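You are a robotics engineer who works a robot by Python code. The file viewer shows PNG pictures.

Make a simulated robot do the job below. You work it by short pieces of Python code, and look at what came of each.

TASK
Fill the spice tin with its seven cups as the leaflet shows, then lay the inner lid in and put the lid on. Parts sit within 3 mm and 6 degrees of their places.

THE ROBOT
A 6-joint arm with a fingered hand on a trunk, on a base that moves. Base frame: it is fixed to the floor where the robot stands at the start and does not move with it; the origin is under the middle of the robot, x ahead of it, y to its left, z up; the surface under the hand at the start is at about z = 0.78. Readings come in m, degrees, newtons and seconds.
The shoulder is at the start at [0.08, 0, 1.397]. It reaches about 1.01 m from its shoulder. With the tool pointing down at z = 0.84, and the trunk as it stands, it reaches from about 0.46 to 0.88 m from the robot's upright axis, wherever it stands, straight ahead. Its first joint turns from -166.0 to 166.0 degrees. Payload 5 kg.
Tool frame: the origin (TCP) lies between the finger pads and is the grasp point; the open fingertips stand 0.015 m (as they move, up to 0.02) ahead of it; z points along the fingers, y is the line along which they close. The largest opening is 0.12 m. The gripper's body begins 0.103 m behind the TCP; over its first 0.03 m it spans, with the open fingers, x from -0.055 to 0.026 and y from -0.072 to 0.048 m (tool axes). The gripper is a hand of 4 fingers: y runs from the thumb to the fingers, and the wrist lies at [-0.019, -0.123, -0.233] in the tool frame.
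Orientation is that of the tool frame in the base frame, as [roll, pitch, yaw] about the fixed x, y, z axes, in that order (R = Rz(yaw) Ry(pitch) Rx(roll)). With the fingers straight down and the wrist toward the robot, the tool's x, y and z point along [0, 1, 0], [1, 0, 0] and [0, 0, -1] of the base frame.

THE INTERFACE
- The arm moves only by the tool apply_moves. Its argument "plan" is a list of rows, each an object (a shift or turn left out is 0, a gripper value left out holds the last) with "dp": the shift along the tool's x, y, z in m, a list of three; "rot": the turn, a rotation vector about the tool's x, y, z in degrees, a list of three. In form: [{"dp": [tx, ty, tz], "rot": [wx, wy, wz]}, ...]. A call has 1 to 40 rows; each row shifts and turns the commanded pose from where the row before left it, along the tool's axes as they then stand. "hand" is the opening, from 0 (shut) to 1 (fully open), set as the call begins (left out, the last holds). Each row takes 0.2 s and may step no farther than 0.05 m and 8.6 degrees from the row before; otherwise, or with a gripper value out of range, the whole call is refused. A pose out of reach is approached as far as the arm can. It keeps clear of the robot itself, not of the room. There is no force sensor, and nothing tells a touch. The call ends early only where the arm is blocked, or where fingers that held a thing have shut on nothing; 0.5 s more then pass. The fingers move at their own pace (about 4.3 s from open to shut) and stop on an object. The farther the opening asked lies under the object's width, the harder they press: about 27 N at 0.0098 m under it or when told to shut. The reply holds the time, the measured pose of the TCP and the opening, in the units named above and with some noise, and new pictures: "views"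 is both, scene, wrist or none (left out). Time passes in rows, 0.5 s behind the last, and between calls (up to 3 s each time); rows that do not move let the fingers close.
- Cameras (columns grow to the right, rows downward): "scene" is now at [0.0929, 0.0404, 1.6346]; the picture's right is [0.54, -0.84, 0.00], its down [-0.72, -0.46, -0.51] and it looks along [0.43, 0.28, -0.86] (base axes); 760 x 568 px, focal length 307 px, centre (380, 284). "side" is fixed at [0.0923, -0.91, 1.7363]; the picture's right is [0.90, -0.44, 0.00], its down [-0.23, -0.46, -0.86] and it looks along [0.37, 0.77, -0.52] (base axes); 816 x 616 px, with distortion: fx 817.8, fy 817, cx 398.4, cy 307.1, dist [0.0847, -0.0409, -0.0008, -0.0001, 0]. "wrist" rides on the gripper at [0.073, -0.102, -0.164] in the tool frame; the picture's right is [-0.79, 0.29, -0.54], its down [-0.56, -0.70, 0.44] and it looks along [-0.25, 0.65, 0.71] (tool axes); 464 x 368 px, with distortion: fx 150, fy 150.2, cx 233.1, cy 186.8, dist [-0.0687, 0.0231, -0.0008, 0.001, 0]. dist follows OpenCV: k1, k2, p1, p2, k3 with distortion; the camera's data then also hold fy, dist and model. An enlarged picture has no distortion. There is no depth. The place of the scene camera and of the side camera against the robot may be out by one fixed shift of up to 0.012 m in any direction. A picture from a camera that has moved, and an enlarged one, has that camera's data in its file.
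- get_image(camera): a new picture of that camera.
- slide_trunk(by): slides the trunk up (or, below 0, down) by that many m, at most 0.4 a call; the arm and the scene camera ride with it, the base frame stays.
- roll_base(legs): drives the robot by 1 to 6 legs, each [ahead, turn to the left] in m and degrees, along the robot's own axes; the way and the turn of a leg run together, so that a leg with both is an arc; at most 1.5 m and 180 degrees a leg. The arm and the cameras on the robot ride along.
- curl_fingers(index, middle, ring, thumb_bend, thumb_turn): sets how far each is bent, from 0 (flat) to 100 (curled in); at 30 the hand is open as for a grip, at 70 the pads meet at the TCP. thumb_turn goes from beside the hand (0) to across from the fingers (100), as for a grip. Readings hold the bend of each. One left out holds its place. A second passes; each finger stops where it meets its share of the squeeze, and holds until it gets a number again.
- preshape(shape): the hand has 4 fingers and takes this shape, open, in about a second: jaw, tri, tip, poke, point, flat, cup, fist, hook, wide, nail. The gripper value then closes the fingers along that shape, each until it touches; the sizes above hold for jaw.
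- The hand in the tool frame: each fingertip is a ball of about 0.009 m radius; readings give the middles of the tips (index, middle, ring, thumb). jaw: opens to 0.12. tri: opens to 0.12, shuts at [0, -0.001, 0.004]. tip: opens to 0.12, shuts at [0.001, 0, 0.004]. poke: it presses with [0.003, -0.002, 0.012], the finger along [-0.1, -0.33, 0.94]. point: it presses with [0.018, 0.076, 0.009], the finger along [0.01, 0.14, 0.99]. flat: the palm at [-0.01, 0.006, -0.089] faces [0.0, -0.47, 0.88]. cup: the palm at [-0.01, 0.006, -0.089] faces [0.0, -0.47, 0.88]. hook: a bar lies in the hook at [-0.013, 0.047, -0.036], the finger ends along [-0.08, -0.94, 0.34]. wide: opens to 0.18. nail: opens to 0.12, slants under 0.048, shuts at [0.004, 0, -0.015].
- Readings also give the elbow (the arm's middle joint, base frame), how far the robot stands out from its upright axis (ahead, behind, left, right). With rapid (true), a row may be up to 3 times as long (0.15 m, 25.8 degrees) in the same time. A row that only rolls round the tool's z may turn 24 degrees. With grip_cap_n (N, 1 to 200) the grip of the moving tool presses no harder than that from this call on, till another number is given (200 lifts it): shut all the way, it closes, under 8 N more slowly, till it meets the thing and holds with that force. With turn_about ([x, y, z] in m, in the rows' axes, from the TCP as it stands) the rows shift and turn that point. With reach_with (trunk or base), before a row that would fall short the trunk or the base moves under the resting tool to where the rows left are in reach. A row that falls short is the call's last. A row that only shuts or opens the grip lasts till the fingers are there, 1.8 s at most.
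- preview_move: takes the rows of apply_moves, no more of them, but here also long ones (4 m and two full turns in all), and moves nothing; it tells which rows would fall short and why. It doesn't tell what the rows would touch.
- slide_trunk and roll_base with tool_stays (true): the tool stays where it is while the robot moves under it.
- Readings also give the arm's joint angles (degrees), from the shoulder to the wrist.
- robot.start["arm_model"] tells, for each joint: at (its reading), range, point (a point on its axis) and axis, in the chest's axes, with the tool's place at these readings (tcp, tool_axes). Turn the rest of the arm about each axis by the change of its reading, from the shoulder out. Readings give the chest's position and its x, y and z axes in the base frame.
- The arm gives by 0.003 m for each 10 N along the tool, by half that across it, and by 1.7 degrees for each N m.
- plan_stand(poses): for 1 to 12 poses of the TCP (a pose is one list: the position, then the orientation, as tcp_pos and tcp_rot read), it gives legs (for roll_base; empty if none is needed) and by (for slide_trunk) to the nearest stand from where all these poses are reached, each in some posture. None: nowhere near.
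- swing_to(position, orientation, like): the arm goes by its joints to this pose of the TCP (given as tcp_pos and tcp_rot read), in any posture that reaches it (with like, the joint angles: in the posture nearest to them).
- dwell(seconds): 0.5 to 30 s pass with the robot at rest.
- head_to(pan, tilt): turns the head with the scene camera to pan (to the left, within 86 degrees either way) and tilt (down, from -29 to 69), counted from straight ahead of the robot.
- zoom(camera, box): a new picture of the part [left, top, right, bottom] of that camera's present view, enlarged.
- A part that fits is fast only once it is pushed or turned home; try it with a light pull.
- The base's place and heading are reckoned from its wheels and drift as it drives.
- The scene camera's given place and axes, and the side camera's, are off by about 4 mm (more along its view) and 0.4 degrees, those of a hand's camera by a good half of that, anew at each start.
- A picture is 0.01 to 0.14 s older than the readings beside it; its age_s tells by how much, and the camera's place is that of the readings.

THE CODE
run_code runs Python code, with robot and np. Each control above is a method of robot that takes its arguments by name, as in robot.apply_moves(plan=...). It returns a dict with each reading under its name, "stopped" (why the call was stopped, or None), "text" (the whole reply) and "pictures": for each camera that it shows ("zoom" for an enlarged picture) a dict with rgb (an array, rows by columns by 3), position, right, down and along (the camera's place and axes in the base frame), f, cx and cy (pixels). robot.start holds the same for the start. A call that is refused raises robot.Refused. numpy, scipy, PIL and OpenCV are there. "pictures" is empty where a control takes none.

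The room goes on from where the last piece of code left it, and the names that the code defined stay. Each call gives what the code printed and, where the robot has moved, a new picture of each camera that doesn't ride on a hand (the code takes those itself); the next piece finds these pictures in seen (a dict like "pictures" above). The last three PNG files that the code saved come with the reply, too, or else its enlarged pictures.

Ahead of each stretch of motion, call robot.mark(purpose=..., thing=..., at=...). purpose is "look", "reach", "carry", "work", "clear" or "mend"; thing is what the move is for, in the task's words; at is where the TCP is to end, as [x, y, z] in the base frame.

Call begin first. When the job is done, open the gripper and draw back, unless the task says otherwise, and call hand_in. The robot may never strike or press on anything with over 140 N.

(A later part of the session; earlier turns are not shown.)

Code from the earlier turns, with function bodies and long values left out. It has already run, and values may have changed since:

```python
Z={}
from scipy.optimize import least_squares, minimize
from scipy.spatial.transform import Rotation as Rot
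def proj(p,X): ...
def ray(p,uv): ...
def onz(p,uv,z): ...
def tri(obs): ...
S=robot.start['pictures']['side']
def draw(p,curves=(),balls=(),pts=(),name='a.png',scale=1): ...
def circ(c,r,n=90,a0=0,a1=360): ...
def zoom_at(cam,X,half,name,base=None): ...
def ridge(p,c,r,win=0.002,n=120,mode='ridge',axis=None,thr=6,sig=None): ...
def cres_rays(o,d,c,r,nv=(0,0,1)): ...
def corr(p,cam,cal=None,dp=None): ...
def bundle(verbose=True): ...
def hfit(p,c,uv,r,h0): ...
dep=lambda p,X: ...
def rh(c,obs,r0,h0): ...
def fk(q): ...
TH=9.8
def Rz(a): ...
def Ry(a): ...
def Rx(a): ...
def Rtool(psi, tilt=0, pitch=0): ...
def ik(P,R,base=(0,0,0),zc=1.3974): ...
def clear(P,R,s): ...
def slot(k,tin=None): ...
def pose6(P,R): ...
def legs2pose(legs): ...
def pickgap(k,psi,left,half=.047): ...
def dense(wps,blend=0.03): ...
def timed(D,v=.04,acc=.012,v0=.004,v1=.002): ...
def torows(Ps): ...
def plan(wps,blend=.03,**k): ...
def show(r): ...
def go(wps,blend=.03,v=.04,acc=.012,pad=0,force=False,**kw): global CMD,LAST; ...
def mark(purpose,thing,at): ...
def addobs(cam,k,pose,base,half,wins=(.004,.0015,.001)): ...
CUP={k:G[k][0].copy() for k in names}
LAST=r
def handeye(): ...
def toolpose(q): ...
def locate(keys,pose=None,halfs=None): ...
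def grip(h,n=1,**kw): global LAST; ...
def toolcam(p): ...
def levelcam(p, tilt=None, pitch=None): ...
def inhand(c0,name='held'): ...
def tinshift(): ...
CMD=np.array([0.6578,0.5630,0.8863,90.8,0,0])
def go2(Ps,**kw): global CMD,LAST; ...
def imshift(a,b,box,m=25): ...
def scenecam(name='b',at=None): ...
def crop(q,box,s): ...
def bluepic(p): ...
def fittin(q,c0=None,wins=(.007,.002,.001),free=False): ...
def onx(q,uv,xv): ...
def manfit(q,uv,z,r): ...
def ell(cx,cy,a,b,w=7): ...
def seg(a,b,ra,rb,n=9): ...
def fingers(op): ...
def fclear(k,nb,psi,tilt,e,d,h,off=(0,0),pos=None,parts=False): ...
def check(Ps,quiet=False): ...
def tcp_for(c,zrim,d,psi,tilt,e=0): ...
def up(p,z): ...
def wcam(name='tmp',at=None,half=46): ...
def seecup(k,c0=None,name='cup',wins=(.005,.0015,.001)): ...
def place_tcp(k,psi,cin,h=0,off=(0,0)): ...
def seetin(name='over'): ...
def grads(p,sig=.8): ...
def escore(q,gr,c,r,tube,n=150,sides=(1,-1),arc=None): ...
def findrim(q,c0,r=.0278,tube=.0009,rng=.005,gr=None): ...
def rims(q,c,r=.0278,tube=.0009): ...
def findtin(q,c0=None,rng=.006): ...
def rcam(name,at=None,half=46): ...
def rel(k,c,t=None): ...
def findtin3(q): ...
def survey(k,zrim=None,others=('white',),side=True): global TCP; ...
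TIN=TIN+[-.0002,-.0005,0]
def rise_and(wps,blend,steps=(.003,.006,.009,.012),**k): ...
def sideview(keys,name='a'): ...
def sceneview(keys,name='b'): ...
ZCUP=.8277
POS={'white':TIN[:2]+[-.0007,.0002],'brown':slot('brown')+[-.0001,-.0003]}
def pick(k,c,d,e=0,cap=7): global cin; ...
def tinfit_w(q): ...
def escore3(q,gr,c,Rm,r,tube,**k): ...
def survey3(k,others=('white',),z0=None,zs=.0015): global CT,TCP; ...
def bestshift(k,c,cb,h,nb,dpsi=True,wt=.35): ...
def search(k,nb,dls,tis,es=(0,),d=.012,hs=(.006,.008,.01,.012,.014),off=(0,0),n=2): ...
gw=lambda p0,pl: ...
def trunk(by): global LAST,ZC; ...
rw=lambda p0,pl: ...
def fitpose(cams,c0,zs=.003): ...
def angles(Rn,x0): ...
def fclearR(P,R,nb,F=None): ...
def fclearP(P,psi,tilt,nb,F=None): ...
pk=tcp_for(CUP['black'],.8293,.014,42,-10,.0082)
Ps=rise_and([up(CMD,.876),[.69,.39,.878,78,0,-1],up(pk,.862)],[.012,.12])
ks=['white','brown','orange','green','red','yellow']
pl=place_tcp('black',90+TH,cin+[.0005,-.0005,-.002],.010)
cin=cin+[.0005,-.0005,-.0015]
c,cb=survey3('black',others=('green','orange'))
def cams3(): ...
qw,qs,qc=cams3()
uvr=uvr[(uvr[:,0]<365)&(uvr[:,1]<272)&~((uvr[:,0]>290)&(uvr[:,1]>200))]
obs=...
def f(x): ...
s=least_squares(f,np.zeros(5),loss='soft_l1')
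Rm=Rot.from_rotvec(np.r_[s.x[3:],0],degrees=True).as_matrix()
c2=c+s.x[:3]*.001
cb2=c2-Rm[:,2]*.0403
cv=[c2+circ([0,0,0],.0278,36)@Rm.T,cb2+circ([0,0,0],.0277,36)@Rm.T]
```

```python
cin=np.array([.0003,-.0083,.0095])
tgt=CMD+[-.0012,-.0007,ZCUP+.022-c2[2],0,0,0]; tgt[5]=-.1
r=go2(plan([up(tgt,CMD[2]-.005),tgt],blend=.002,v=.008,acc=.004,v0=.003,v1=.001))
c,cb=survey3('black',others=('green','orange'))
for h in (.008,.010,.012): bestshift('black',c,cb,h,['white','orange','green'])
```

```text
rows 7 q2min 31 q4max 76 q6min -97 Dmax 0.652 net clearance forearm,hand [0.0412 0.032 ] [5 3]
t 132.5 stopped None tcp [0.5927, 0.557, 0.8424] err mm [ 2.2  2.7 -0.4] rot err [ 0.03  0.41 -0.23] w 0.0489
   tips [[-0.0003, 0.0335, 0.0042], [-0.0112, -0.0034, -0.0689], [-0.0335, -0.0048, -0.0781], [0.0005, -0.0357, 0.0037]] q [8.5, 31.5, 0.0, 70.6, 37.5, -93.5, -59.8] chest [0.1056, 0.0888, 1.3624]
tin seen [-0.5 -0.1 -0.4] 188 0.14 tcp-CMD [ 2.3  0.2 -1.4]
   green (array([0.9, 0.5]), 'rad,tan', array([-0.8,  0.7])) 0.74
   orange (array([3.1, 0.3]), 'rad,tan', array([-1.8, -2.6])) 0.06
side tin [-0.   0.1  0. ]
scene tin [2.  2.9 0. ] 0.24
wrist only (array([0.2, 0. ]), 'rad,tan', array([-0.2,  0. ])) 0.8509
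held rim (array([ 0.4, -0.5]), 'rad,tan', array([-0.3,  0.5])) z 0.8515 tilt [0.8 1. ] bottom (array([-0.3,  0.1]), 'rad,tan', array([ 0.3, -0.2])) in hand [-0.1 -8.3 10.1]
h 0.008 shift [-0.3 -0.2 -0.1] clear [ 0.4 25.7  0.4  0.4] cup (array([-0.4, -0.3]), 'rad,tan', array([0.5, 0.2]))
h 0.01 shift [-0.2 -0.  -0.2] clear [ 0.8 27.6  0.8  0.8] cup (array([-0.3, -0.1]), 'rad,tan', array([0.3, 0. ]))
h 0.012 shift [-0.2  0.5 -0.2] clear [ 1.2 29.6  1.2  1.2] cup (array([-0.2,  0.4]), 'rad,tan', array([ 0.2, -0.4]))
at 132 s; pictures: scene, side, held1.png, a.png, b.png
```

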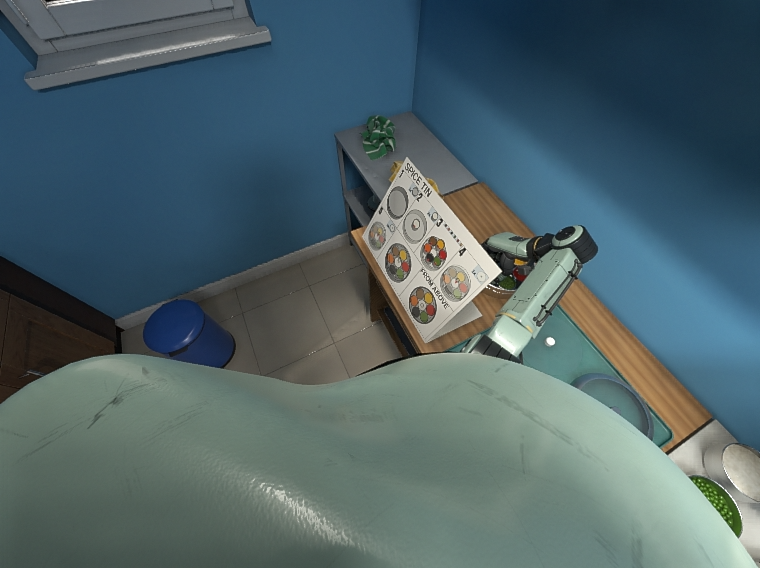

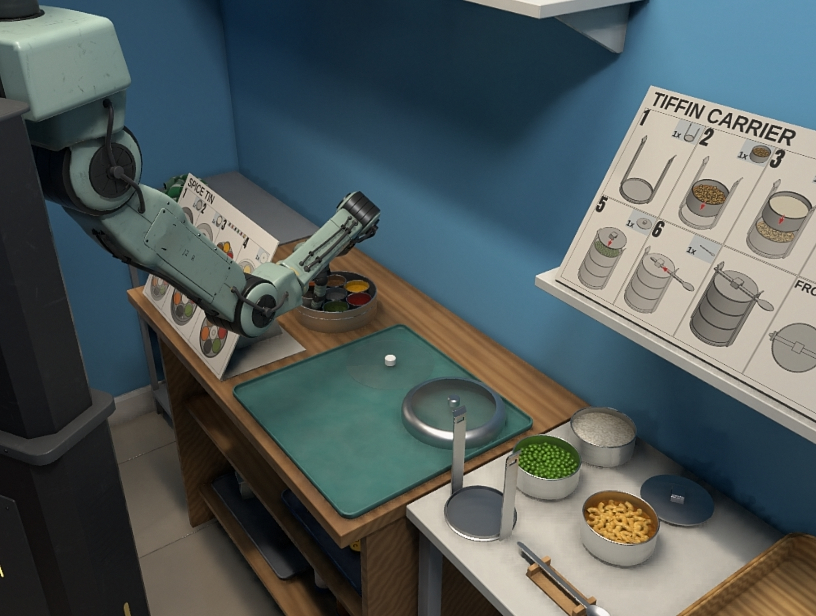

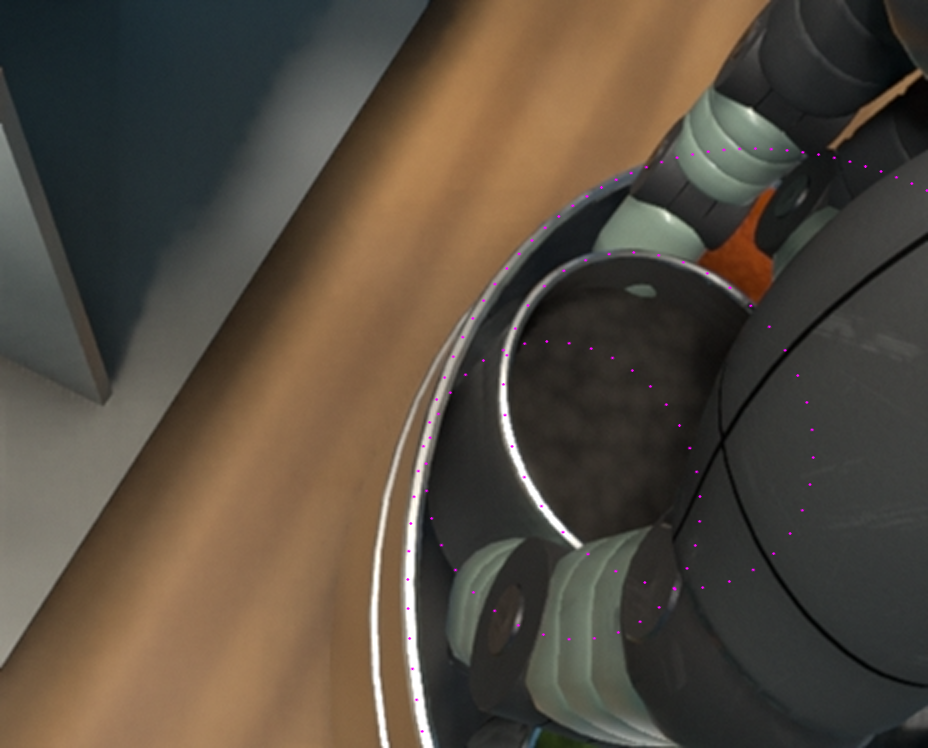

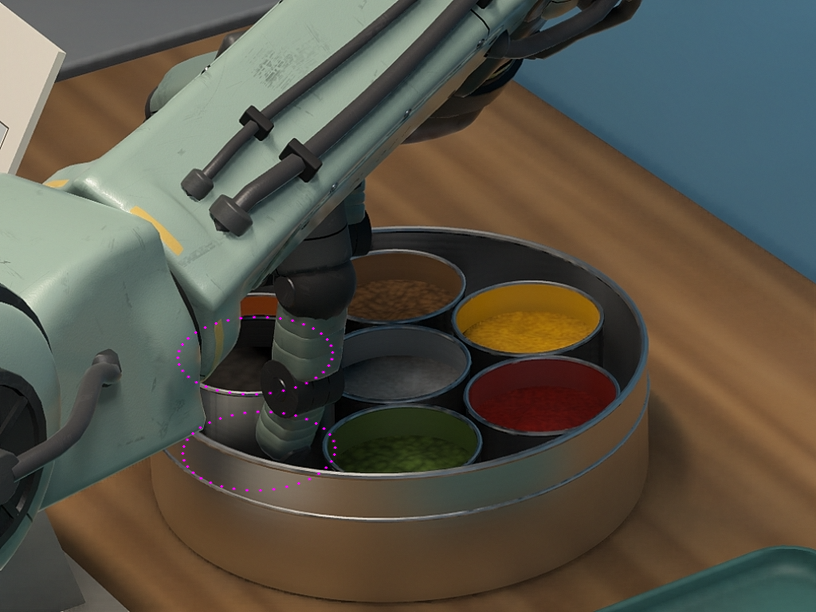

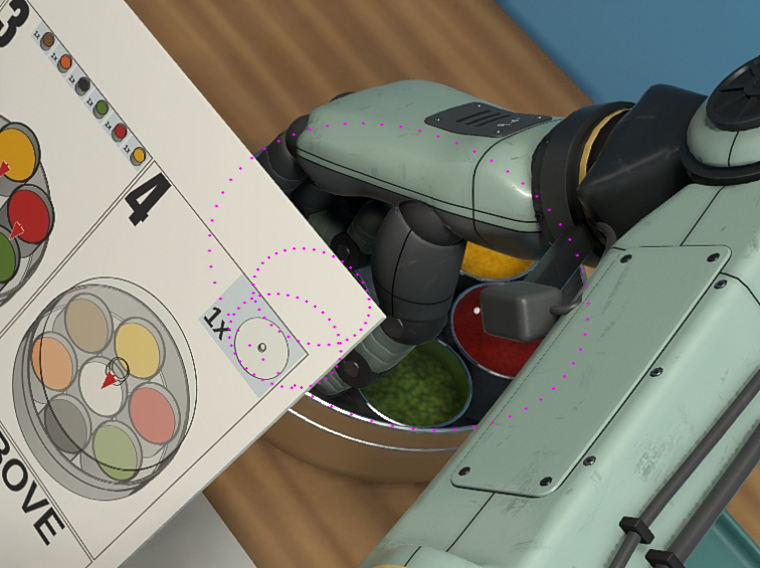

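```python
r=go2(plan([CMD+[-.0002,.0001,ZCUP+.0105-c[2],0,0,0]],v=.004,acc=.003,v0=.002,v1=.001))
c,cb=survey3('black',others=('green',)); m=fclearP(TCP,CMD[3],CMD[4],['white','orange','green']); print(np.round(m*1000,1))
if np.linalg.norm(c[:2]-slot('black')+[.0004,0])<.0014 and m.min()>-.0006:
    mark('clear','black cup',up(CMD,.87)); r=grip(.056/.12)
    c,cb=survey3('black',others=('green',),z0=ZCUP,zs=.0005)
```

```text
rows 5 q2min 31 q4max 72 q6min -94 Dmax 0.658 net clearance forearm,hand [0.0414 0.0348] [0 0]
t 133.6 stopped None tcp [0.5907, 0.5577, 0.8286] err mm [ 0.4  3.3 -0.9] rot err [ 0.03  0.41 -0.23] w 0.0489
   tips [[-0.0003, 0.0335, 0.0042], [-0.0112, -0.0034, -0.0689], [-0.0335, -0.0048, -0.0781], [0.0005, -0.0357, 0.0037]] q [8.5, 31.2, 0.0, 69.0, 37.5, -92.0, -61.0] chest [0.1057, 0.0888, 1.3624]
tin seen [-0.   0.8  0.3] 154 0.14 tcp-CMD [ 1.7 -0.2 -1. ]
   green (array([0.7, 0.7]), 'rad,tan', array([-0.9,  0.5])) 0.76
side tin [ 0. -0.  0.]
scene tin [2.1 2.8 0. ] 0.27
wrist only (array([-0.6, -0.4]), 'rad,tan', array([0.6, 0.3])) 0.838
held rim (array([-0.6, -0.5]), 'rad,tan', array([0.7, 0.4])) z 0.838 tilt [0.1 1.7] bottom (array([-1.8, -0.5]), 'rad,tan', array([1.8, 0.2])) in hand [ 0.2 -8.2  9.5]
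[ 0.2 28.6  1.9  1.4]
t 134.9 stopped None tcp [0.5908, 0.5577, 0.8285] err mm [ 0.5  3.3 -1. ] rot err [ 0.03  0.41 -0.23] w 0.0551
   tips [[0.0, 0.0363, 0.0053], [-0.0109, -0.0043, -0.0586], [-0.0331, -0.0068, -0.0682], [-0.0001, -0.0376, 0.0045]] q [8.5, 31.2, 0.0, 69.0, 37.5, -91.9, -61.0] chest [0.1056, 0.0887, 1.3624]
   bend [51.0, 95.0, 97.0, 52.0, 100.0]
tin seen [-0.1  0.8  0.3] 152 0.13 tcp-CMD [ 1.8 -0.3 -1.1]
   green (array([0.7, 0.6]), 'rad,tan', array([-0.8,  0.5])) 0.76
side tin [-0.  0.  0.]
scene tin [2.  2.8 0. ] 0.27
wrist only (array([ 0.9, -0.5]), 'rad,tan', array([-0.8,  0.6])) 0.8277
held rim (array([ 0.9, -0.7]), 'rad,tan', array([-0.8,  0.8])) z 0.8279 tilt [0.3 0.6] bottom (array([ 0.5, -0.5]), 'rad,tan', array([-0.4,  0.6])) in hand [-0.2 -9.5 -0.5]
at 135 s; pictures: scene, side, held1.png, a.png, b.png
```

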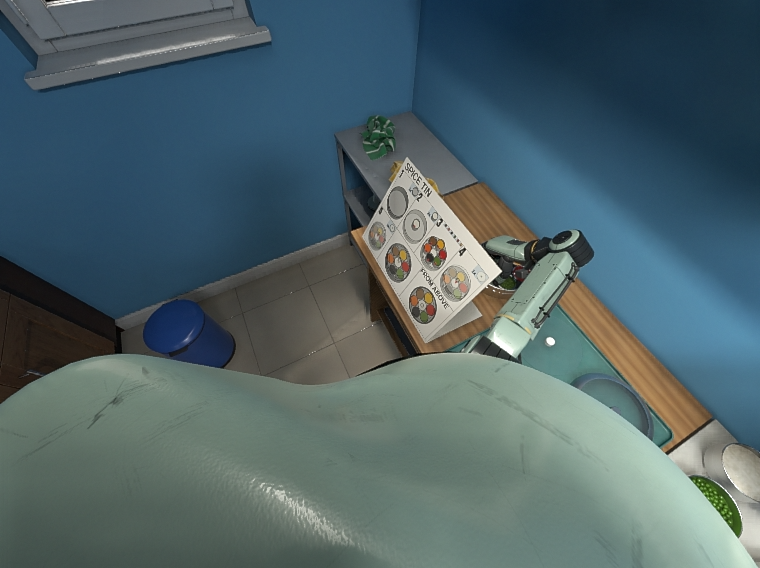

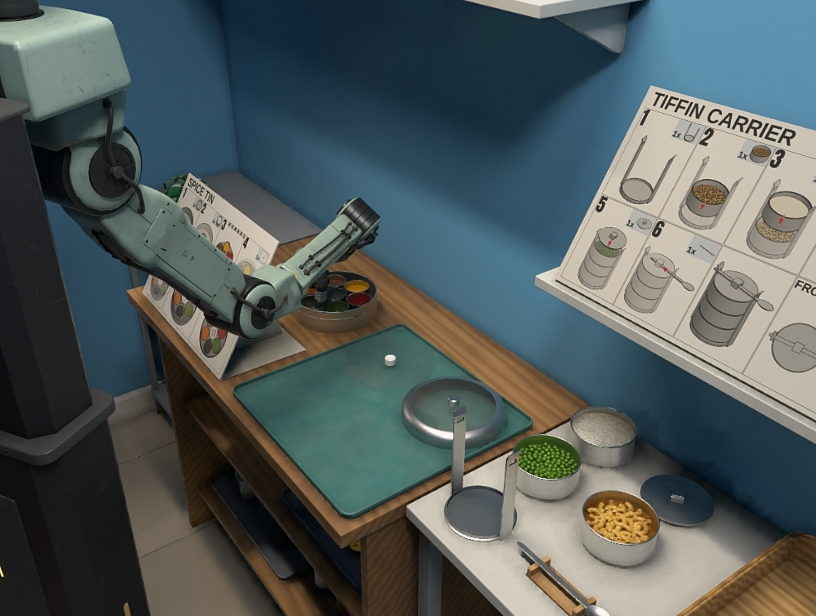

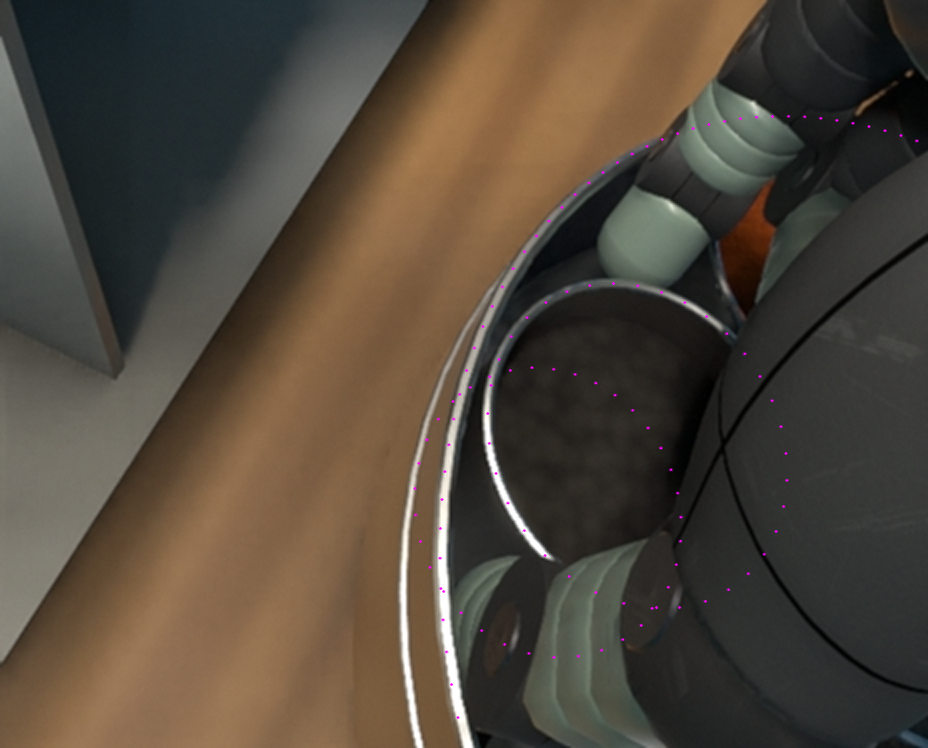

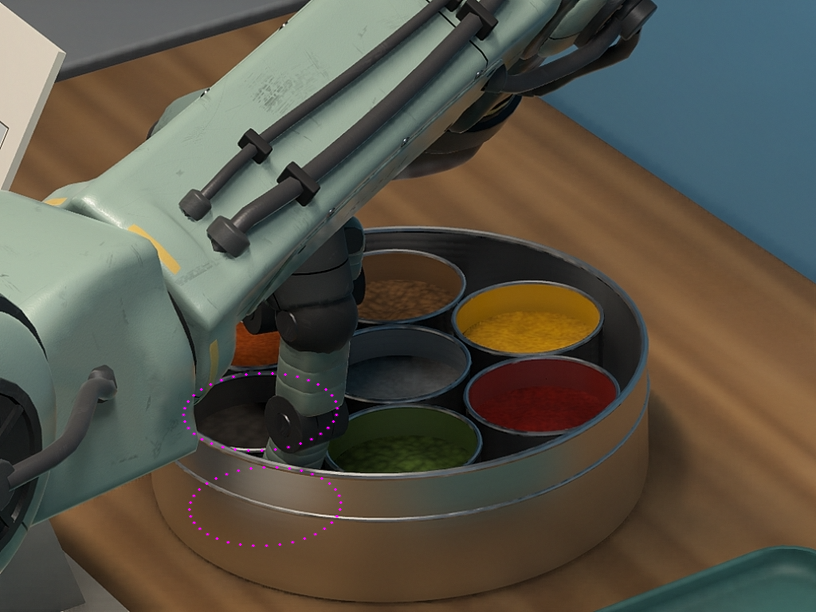

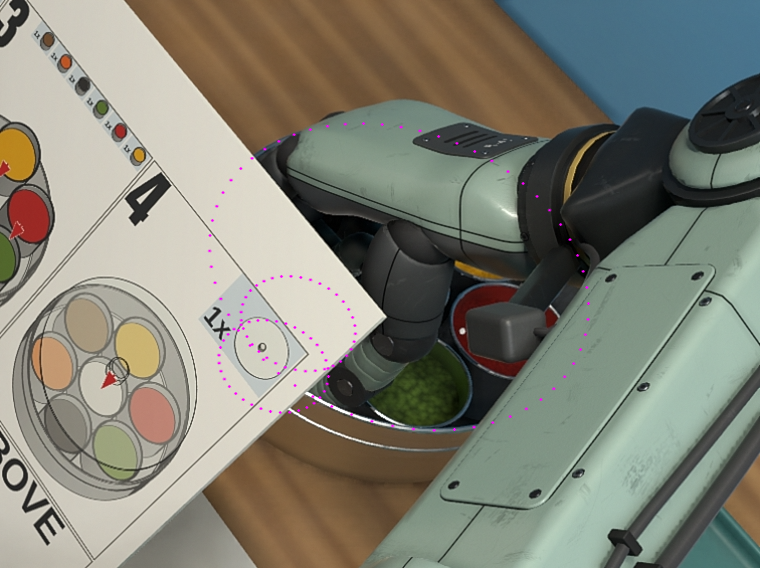

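```python
ls,lc=corr(Z['lid_side'],'side'),corr(Z['lid_scene'],'scene')
is_,ic,iw=corr(Z['inner_side'],'side'),corr(Z['inner_scene'],'scene'),corr(Z['inner_w'],'wrist')
KL,e=tri([(ls,(367.5,255)),(lc,(377,268))]); print('lid knob top',KL,e)
KI,e=tri([(is_,(394,258.5)),(ic,(359.7,246.5)),(iw,(224.5,167))]); print('inner knob top',KI,e)
pk=np.r_[KI[:2],.804,80,0,0]
mark('reach','inner lid',pk)
r=go2(rise_and([up(CMD,.872),[.66,.44,.872,88,-3,0],up(pk,.84)],[.012,.06]))
ks=['white','brown','orange','green','red','yellow','black']; sideview(ks); sceneview(ks)
q=wcam('knob',KI,31); draw(q,curves=[circ(KI,.009,30),circ(KI-[0,0,.0133],.011,30)],name='knob.png',scale=2)
```

```text
lid knob top [0.7102 0.1209 0.8259] [np.float64(0.00030561611334948234), np.float64(0.0003056161133493846)]
inner knob top [0.6765 0.319  0.8032] [np.float64(0.0007135347784416665), np.float64(0.0001149494837051417), np.float64(0.0007260996723660525)]
  rows 14 q2min 20 q4max 90 q6min -98 Dmax 0.658 net clearance forearm,hand [0.0411 0.0318] [3 4]
t 138.1 stopped None tcp [0.676, 0.3203, 0.8386] err mm [-0.5  1.3 -1.4] rot err [-0.11  0.53  0.2 ] w 0.055
   tips [[0.0, 0.0363, 0.0053], [-0.0115, -0.0038, -0.0563], [-0.033, -0.008, -0.0648], [-0.0001, -0.0376, 0.0045]] q [33.6, 20.5, 0.0, 89.1, 35.8, -96.8, -65.3] chest [0.1058, 0.0885, 1.3624]
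side: tin [0.3 0.  0. ] 0.62
    white [-1.1  0.8] 0.87
    brown (array([-0.3,  0.2]), 'rad,tan', array([0.1, 0.3])) 1.06
    orange (array([-0.9,  1. ]), 'rad,tan', array([1.4, 0. ])) 1.12
    green (array([0.5, 1. ]), 'rad,tan', array([-1.1,  0.1])) 0.29
    red (array([-0.4,  0.2]), 'rad,tan', array([-0.4, -0.2])) 0.16
    yellow (array([-1.2,  0.2]), 'rad,tan', array([-1.2,  0.4])) 0.59
    black (array([0.5, 0. ]), 'rad,tan', array([-0.5,  0. ])) 1.15
scene: tin [1.9 2.5 0. ] 0.76
    white [-0.6  0.1] 0.83
    brown (array([-0.1, -0.6]), 'rad,tan', array([-0.6, -0.1])) 1.36
    orange (array([-0.7,  0.1]), 'rad,tan', array([0.5, 0.5])) 0.46
    green (array([0.7, 0.5]), 'rad,tan', array([-0.7,  0.4])) 1.21
    red (array([1.4, 0.6]), 'rad,tan', array([0.4, 1.4])) 1.4
    yellow (array([-1.1, -0.6]), 'rad,tan', array([-1.2, -0.4])) 1.28
    black (array([ 0.3, -0.9]), 'rad,tan', array([-0.2,  1. ])) 0.13
at 138 s; pictures: scene, side, a.png, b.png, knob.png
```

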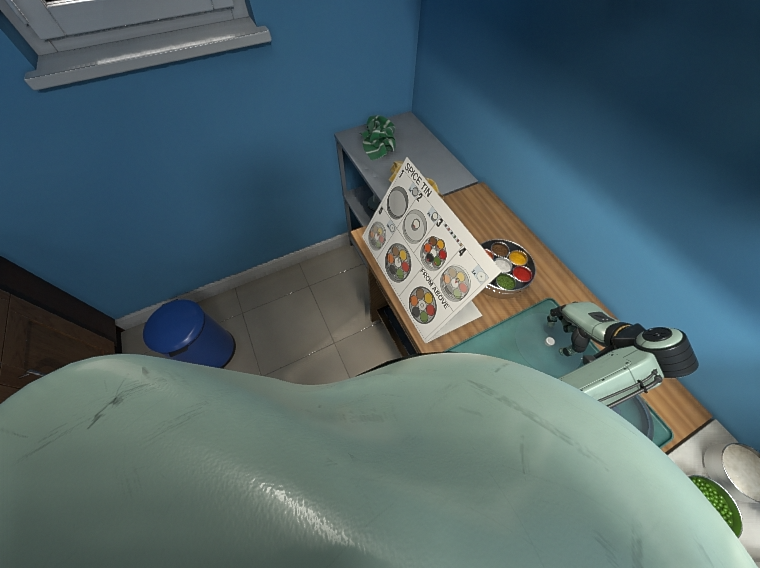

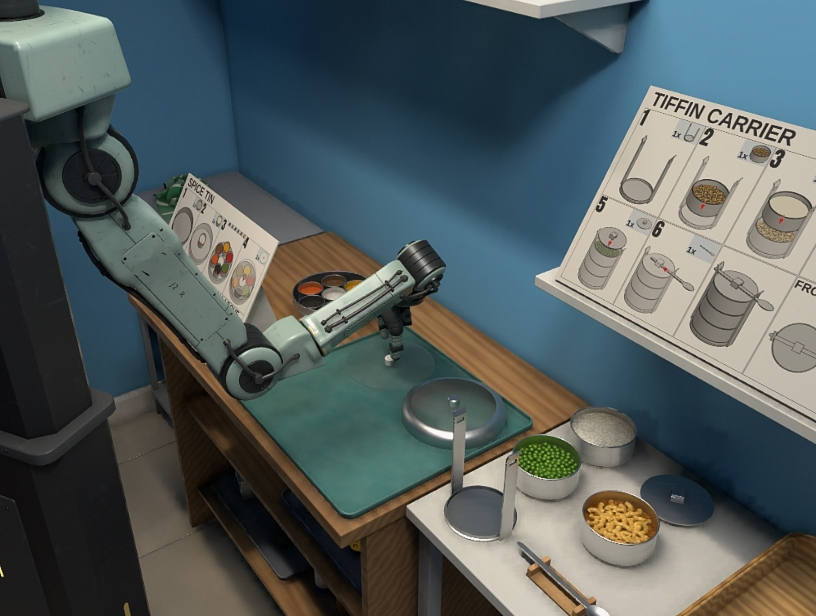

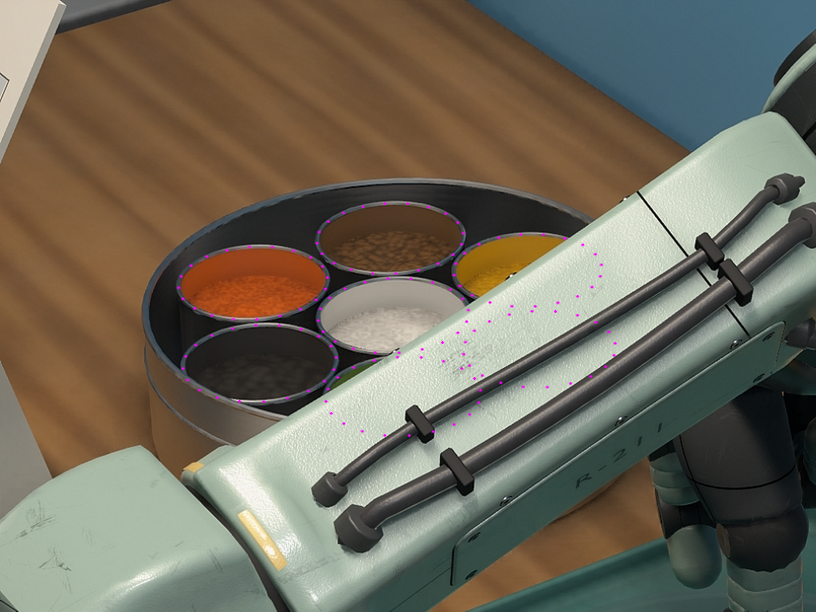

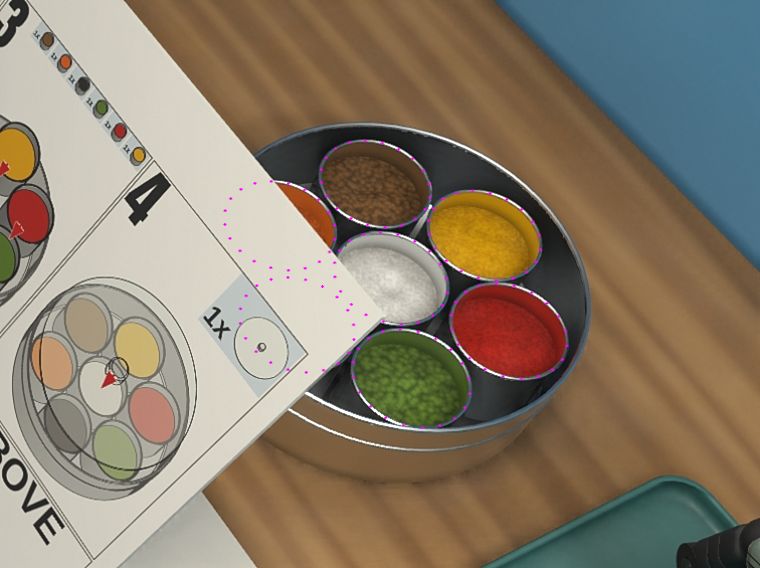

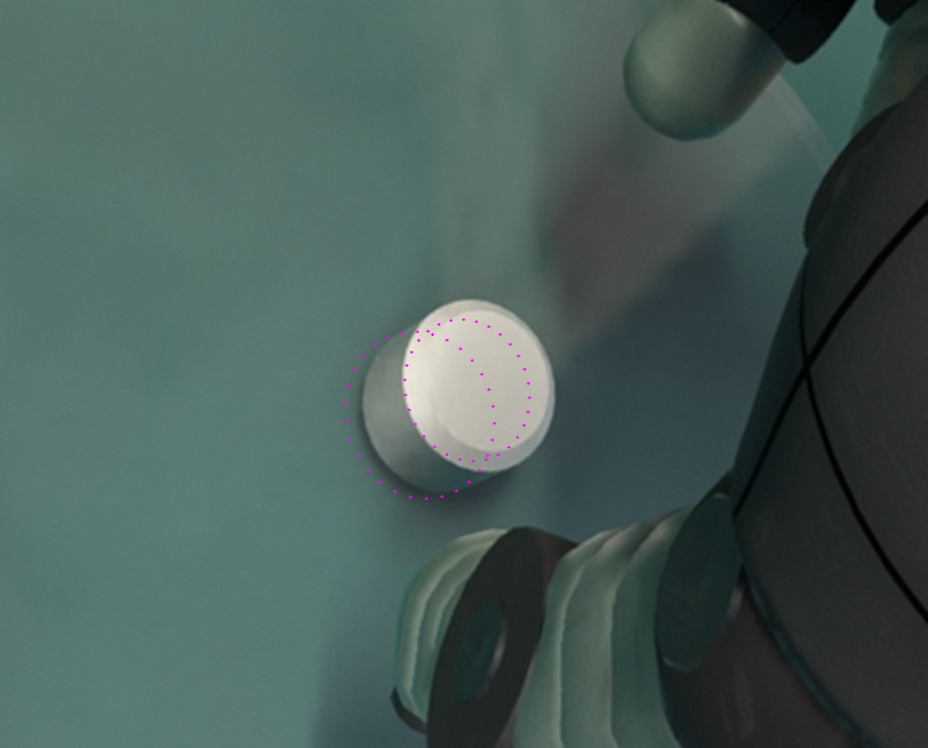

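```python
q=corr(Z['knob'],'wrist'); P,R=toolpose(q); zt=(P[2]+LAST['tcp_pos'][2])/2-.0003; q['position']=q['position']+[0,0,zt-P[2]]; P,R=toolpose(q)
k=onz(q,np.array((485.5,379))/2-.25,KI[2])[0]; Ptrue=P-(k-KI); print(P,Ptrue,(Ptrue-CMD[:3])*1000)
CMD[:3]=Ptrue
tgt=np.r_[KI[:2]+(Rz(80)@[.0008,-.0003,0])[:2],.8055,80,0,0]
r=go2(plan([tgt],v=.008,acc=.003,v0=.003,v1=.001),hand=.032/.12)
def knobviews(K):
    qw=rcam('kw',K,31); qs=corr(zoom_at('side',K,51,'ks',S),'side'); qc=corr(zoom_at('scene',K,47,'kc'),'scene'); qc['position']=qc['position']-[.002,.002,0]
    out=[]
    for q,n,h,s in ((qw,'kw',170,2.4),(qs,'ks',110,3.6),(qc,'kc',90,4.4)):
        u=proj(q,K)[0].astype(int); H,W=q['rgb'].shape[:2]; q=crop(q,(max(0,u[0]-h),max(0,u[1]-h),min(W,u[0]+h),min(H,u[1]+h)),s); out.append(q)
        tp=CMD[:3]+np.array(LAST['fingertips'])[[0,3]]@Rtool(*CMD[3:]).T
        draw(q,curves=[circ(K,.009,24),circ(K-[0,0,.0133],.011,24)],balls=[(t,.009) for t in tp],name=n+'.png')
    return out
kv=knobviews(KI); print(toolpose(kv[0])[0])
```

```text
[0.6765 0.3216 0.8386] [0.6753 0.3175 0.8386] [-1.227  -1.5446 -1.3925]
  rows 7 q2min 19 q4max 90 q6min -96 Dmax 0.604 net clearance forearm,hand [0.1977 0.2029] [7 0]
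t 139.7 stopped None tcp [0.6776, 0.3231, 0.8064] err mm [0.6 3.4 0.9] rot err [-0.19  0.64  0.2 ] w 0.0326
   tips [[0.0014, 0.0237, 0.0051], [-0.0122, -0.0043, -0.0547], [-0.033, -0.008, -0.0648], [0.0007, -0.0272, 0.003]] q [33.2, 19.9, 0.0, 84.5, 35.3, -92.4, -68.0] chest [0.1057, 0.0887, 1.3624]
[0.6777 0.3211 0.8069]
at 140 s; pictures: scene, side, kw.png, ks.png, kc.png
```

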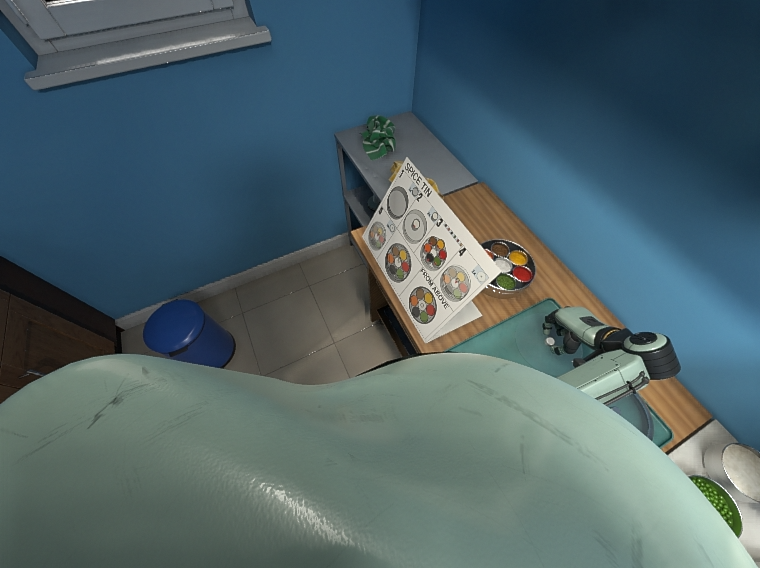

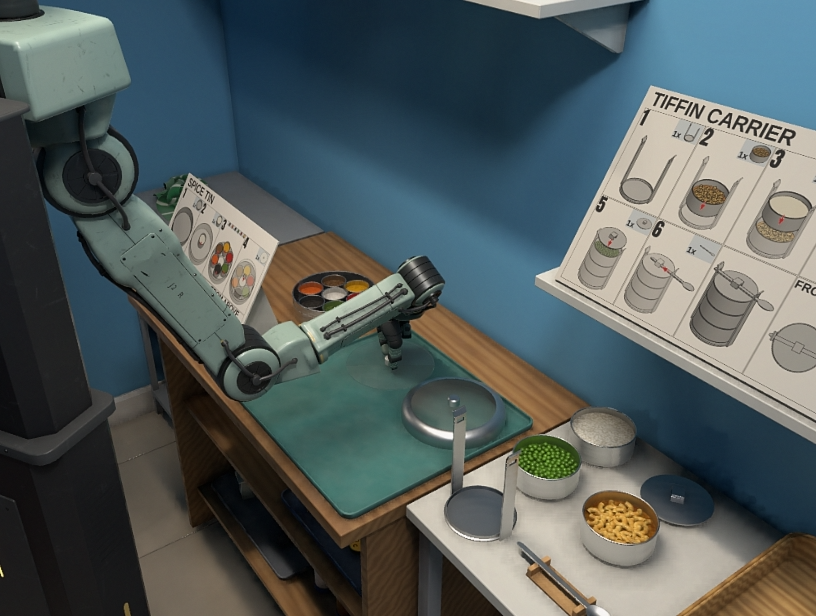

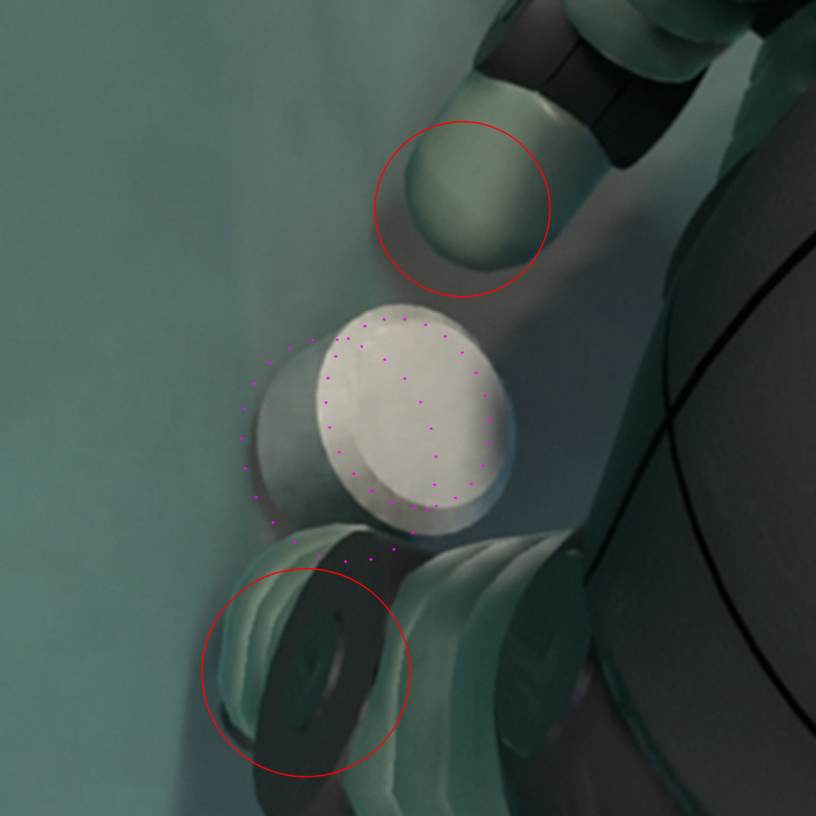

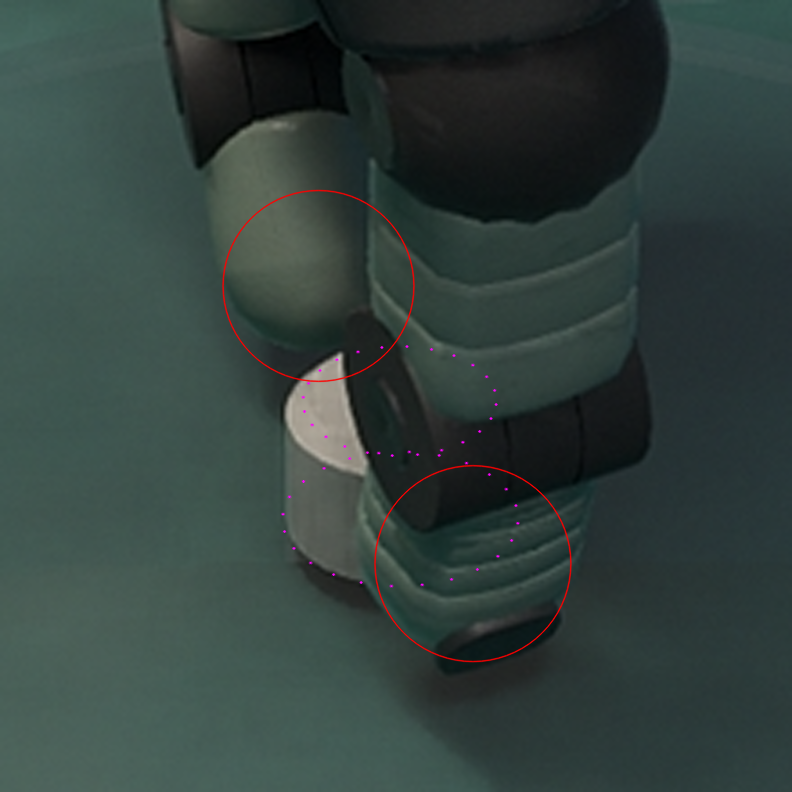

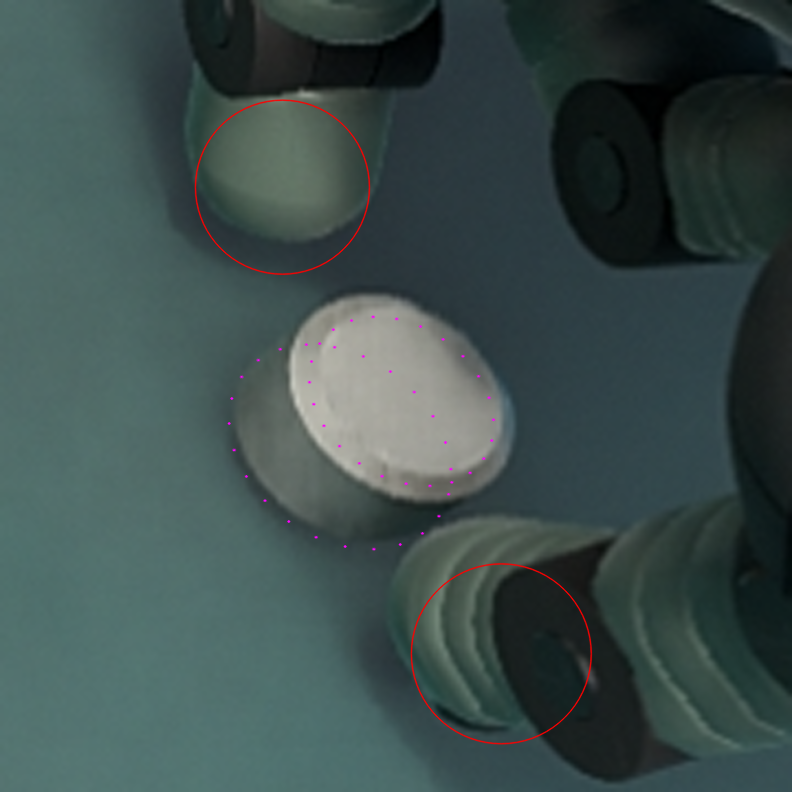

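```python
def align(q,uv,K): q=dict(q); q['position']=q['position']-(onz(q,uv,K[2])[0]-K); return q
kw_,ks_,kc_=align(kv[0],(424,410),KI),kv[1],align(kv[2],(411,393),KI)
X,e=tri([(kw_,(487,188)),(ks_,(311,259)),(kc_,(285,157))]); print('index rel knob top',Rz(-80)@(X-KI)*1000,e)
P,R=toolpose(kw_); print(P,Rz(-80)@(P-KI)*1000,'index in tool',R.T@(X-P)*1000)
X,e=tri([(kw_,(316,672)),(ks_,(392,422)),(kc_,(560,672))]); print('thumb IP face',R.T@(X-P)*1000,e)
```

```text
index rel knob top [26.5399  1.3675 -1.3066] [np.float64(0.00011702232326935152), np.float64(0.0002629072579115793), np.float64(0.00031015496377940566)]
[0.6761 0.3205 0.8069] [1.3945 0.6238 3.7707] index in tool [ 0.621  25.1625  5.0089]
thumb IP face [ 10.4508 -37.242  -18.7739] [np.float64(0.0004719213407824012), np.float64(0.00041275266233977575), np.float64(0.0005535309700570441)]
at 140 s; pictures: none, as the robot has not moved
```

```python
r=go2(plan([CMD+np.r_[Rz(80)@[-.0004,-.0006,-.0031],0,0,0]],v=.002,v0=.0015,v1=.001))
r=grip(0,grip_cap_n=7)
kv=knobviews(KI); A=kv[0]; print(toolpose(kv[0])[0])
assert .015<LAST['grip_width']<.025
mark('carry','inner lid',np.r_[TIN[:2],.845])
r=go2(plan([up(CMD,CMD[2]+.012)],v=.005,v0=.002,acc=.004))
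kv=knobviews(KI+[0,0,.012]); print(toolpose(kv[0])[0])
qs=corr(zoom_at('side',KI,51,'a',S),'side'); draw(qs,curves=[circ(KI+[0,0,.012-.0133],.0885,60)],name='ks.png')
```

```text
rows 2 q2min 19 q4max 85 q6min -92 Dmax 0.606 net clearance forearm,hand [0.1968 0.214 ] [2 0]
t 140.5 stopped None tcp [0.6796, 0.323, 0.8046] err mm [2.1 3.8 2.2] rot err [-0.01  0.51  0.3 ] w 0.0329
   tips [[0.0014, 0.0237, 0.0051], [-0.0122, -0.0043, -0.0547], [-0.033, -0.008, -0.0648], [0.0002, -0.0254, 0.0032]] q [33.3, 20.1, 0.0, 83.7, 35.5, -91.9, -68.5] chest [0.106, 0.0885, 1.3625]
t 142.4 stopped None tcp [0.6799, 0.3226, 0.8049] err mm [2.4 3.4 2.5] rot err [-0.03  0.41  0.2 ] w 0.0155
   tips [[0.0027, 0.0129, 0.0059], [-0.012, -0.0034, -0.0618], [-0.0332, -0.0079, -0.0708], [0.0, -0.0233, 0.0034]] q [33.3, 20.0, 0.0, 83.9, 35.5, -91.9, -68.4] chest [0.1064, 0.0886, 1.3624]
   bend [66.0, 96.0, 98.0, 62.0, 100.0]
[0.6797 0.3191 0.8041]
  rows 3 q2min 19 q4max 86 q6min -93 Dmax 0.606 net clearance forearm,hand [0.1968 0.2135] [0 3]
t 143.3 stopped None tcp [0.6785, 0.3238, 0.8156] err mm [1.  4.6 1.2] rot err [-0.21  0.54  0.2 ] w 0.015
   tips [[0.0027, 0.0128, 0.0053], [-0.0103, -0.0024, -0.068], [-0.0335, -0.0062, -0.0764], [0.0, -0.0233, 0.0034]] q [33.2, 20.1, 0.0, 85.5, 35.4, -93.4, -67.4] chest [0.1065, 0.0892, 1.3626]
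[0.6789 0.3204 0.8134]
at 143 s; pictures: scene, side, kc.png, a.png, ks.png
```

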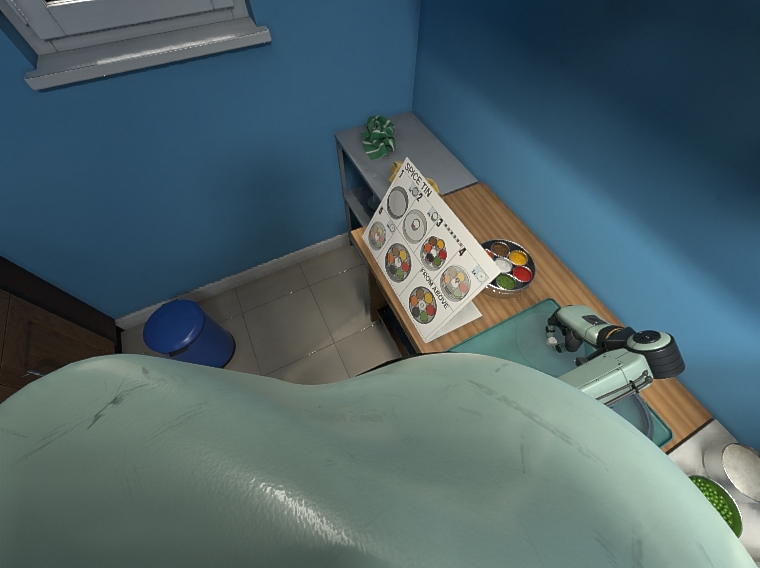

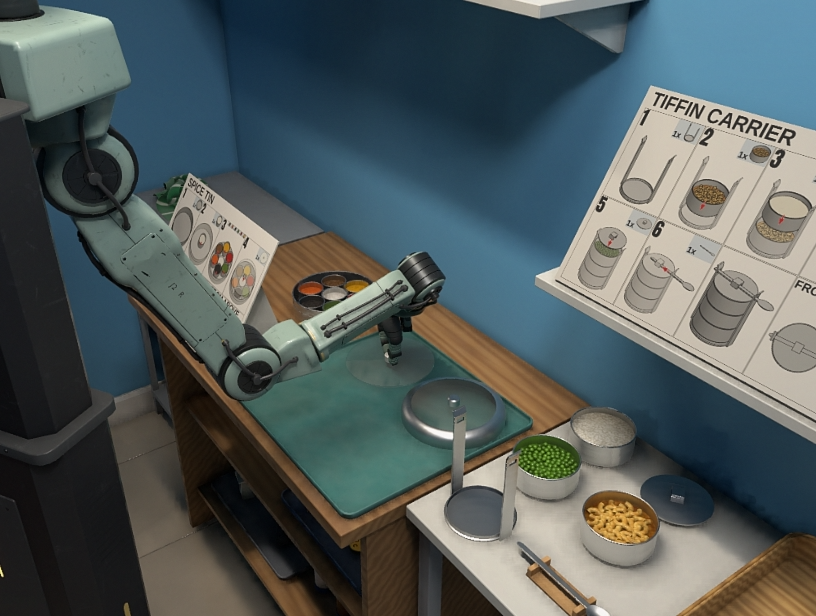

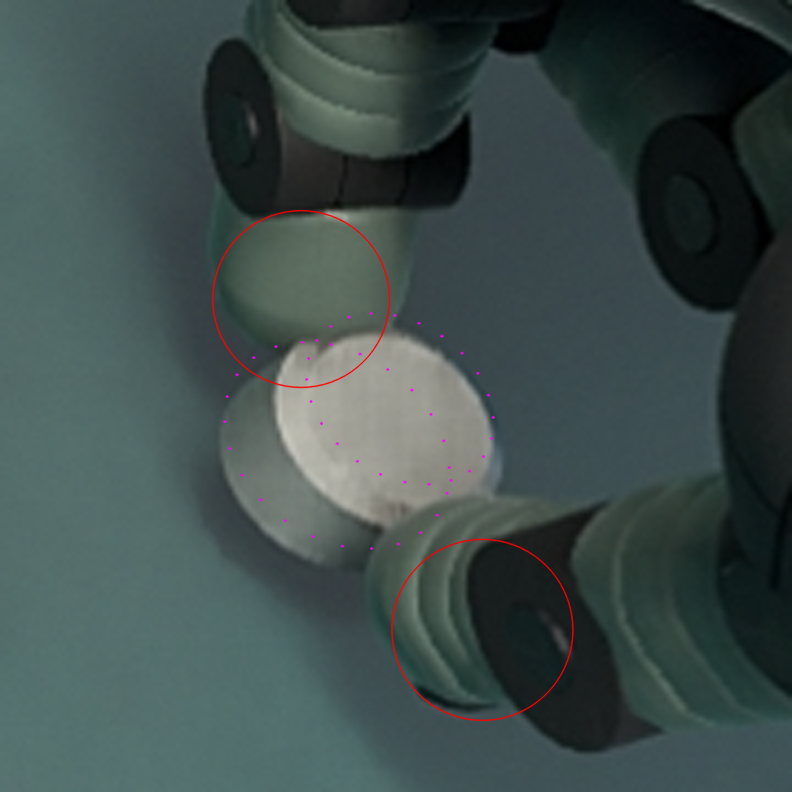

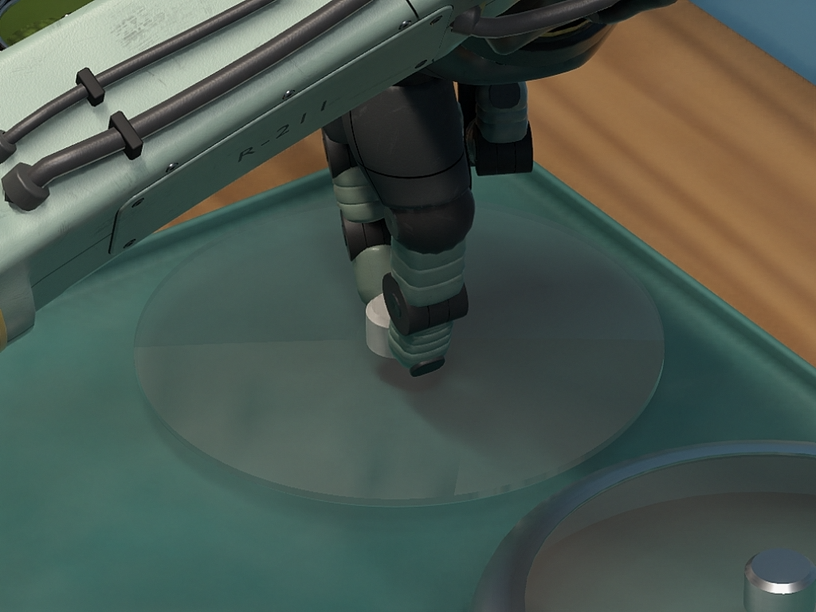

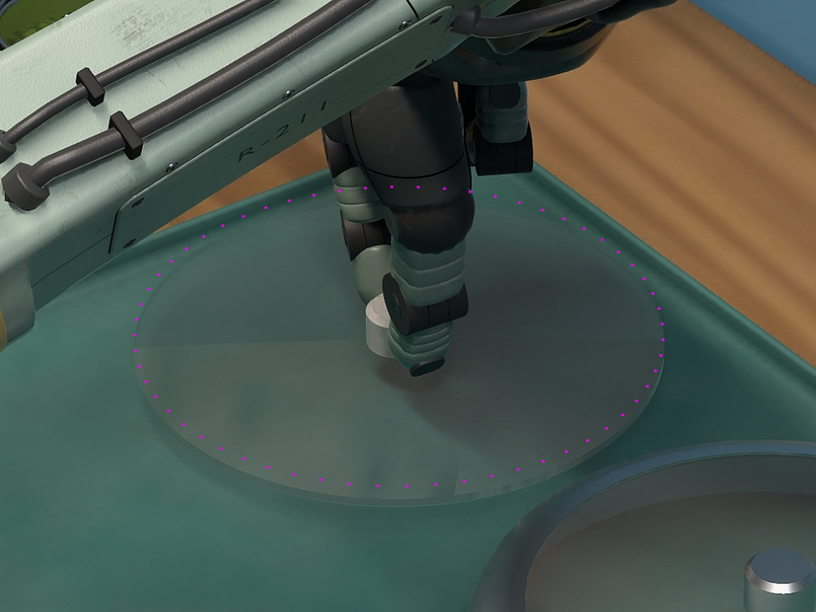

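```python
K2=KI+[0,0,.009]
kv=knobviews(K2)
for q,n in zip(kv,('kw','ks','kc')): draw(q,name=n+'.png')
draw(A,name='kc.png')
```

```text
at 143 s; pictures: kw.png, ks.png, kc.png
```

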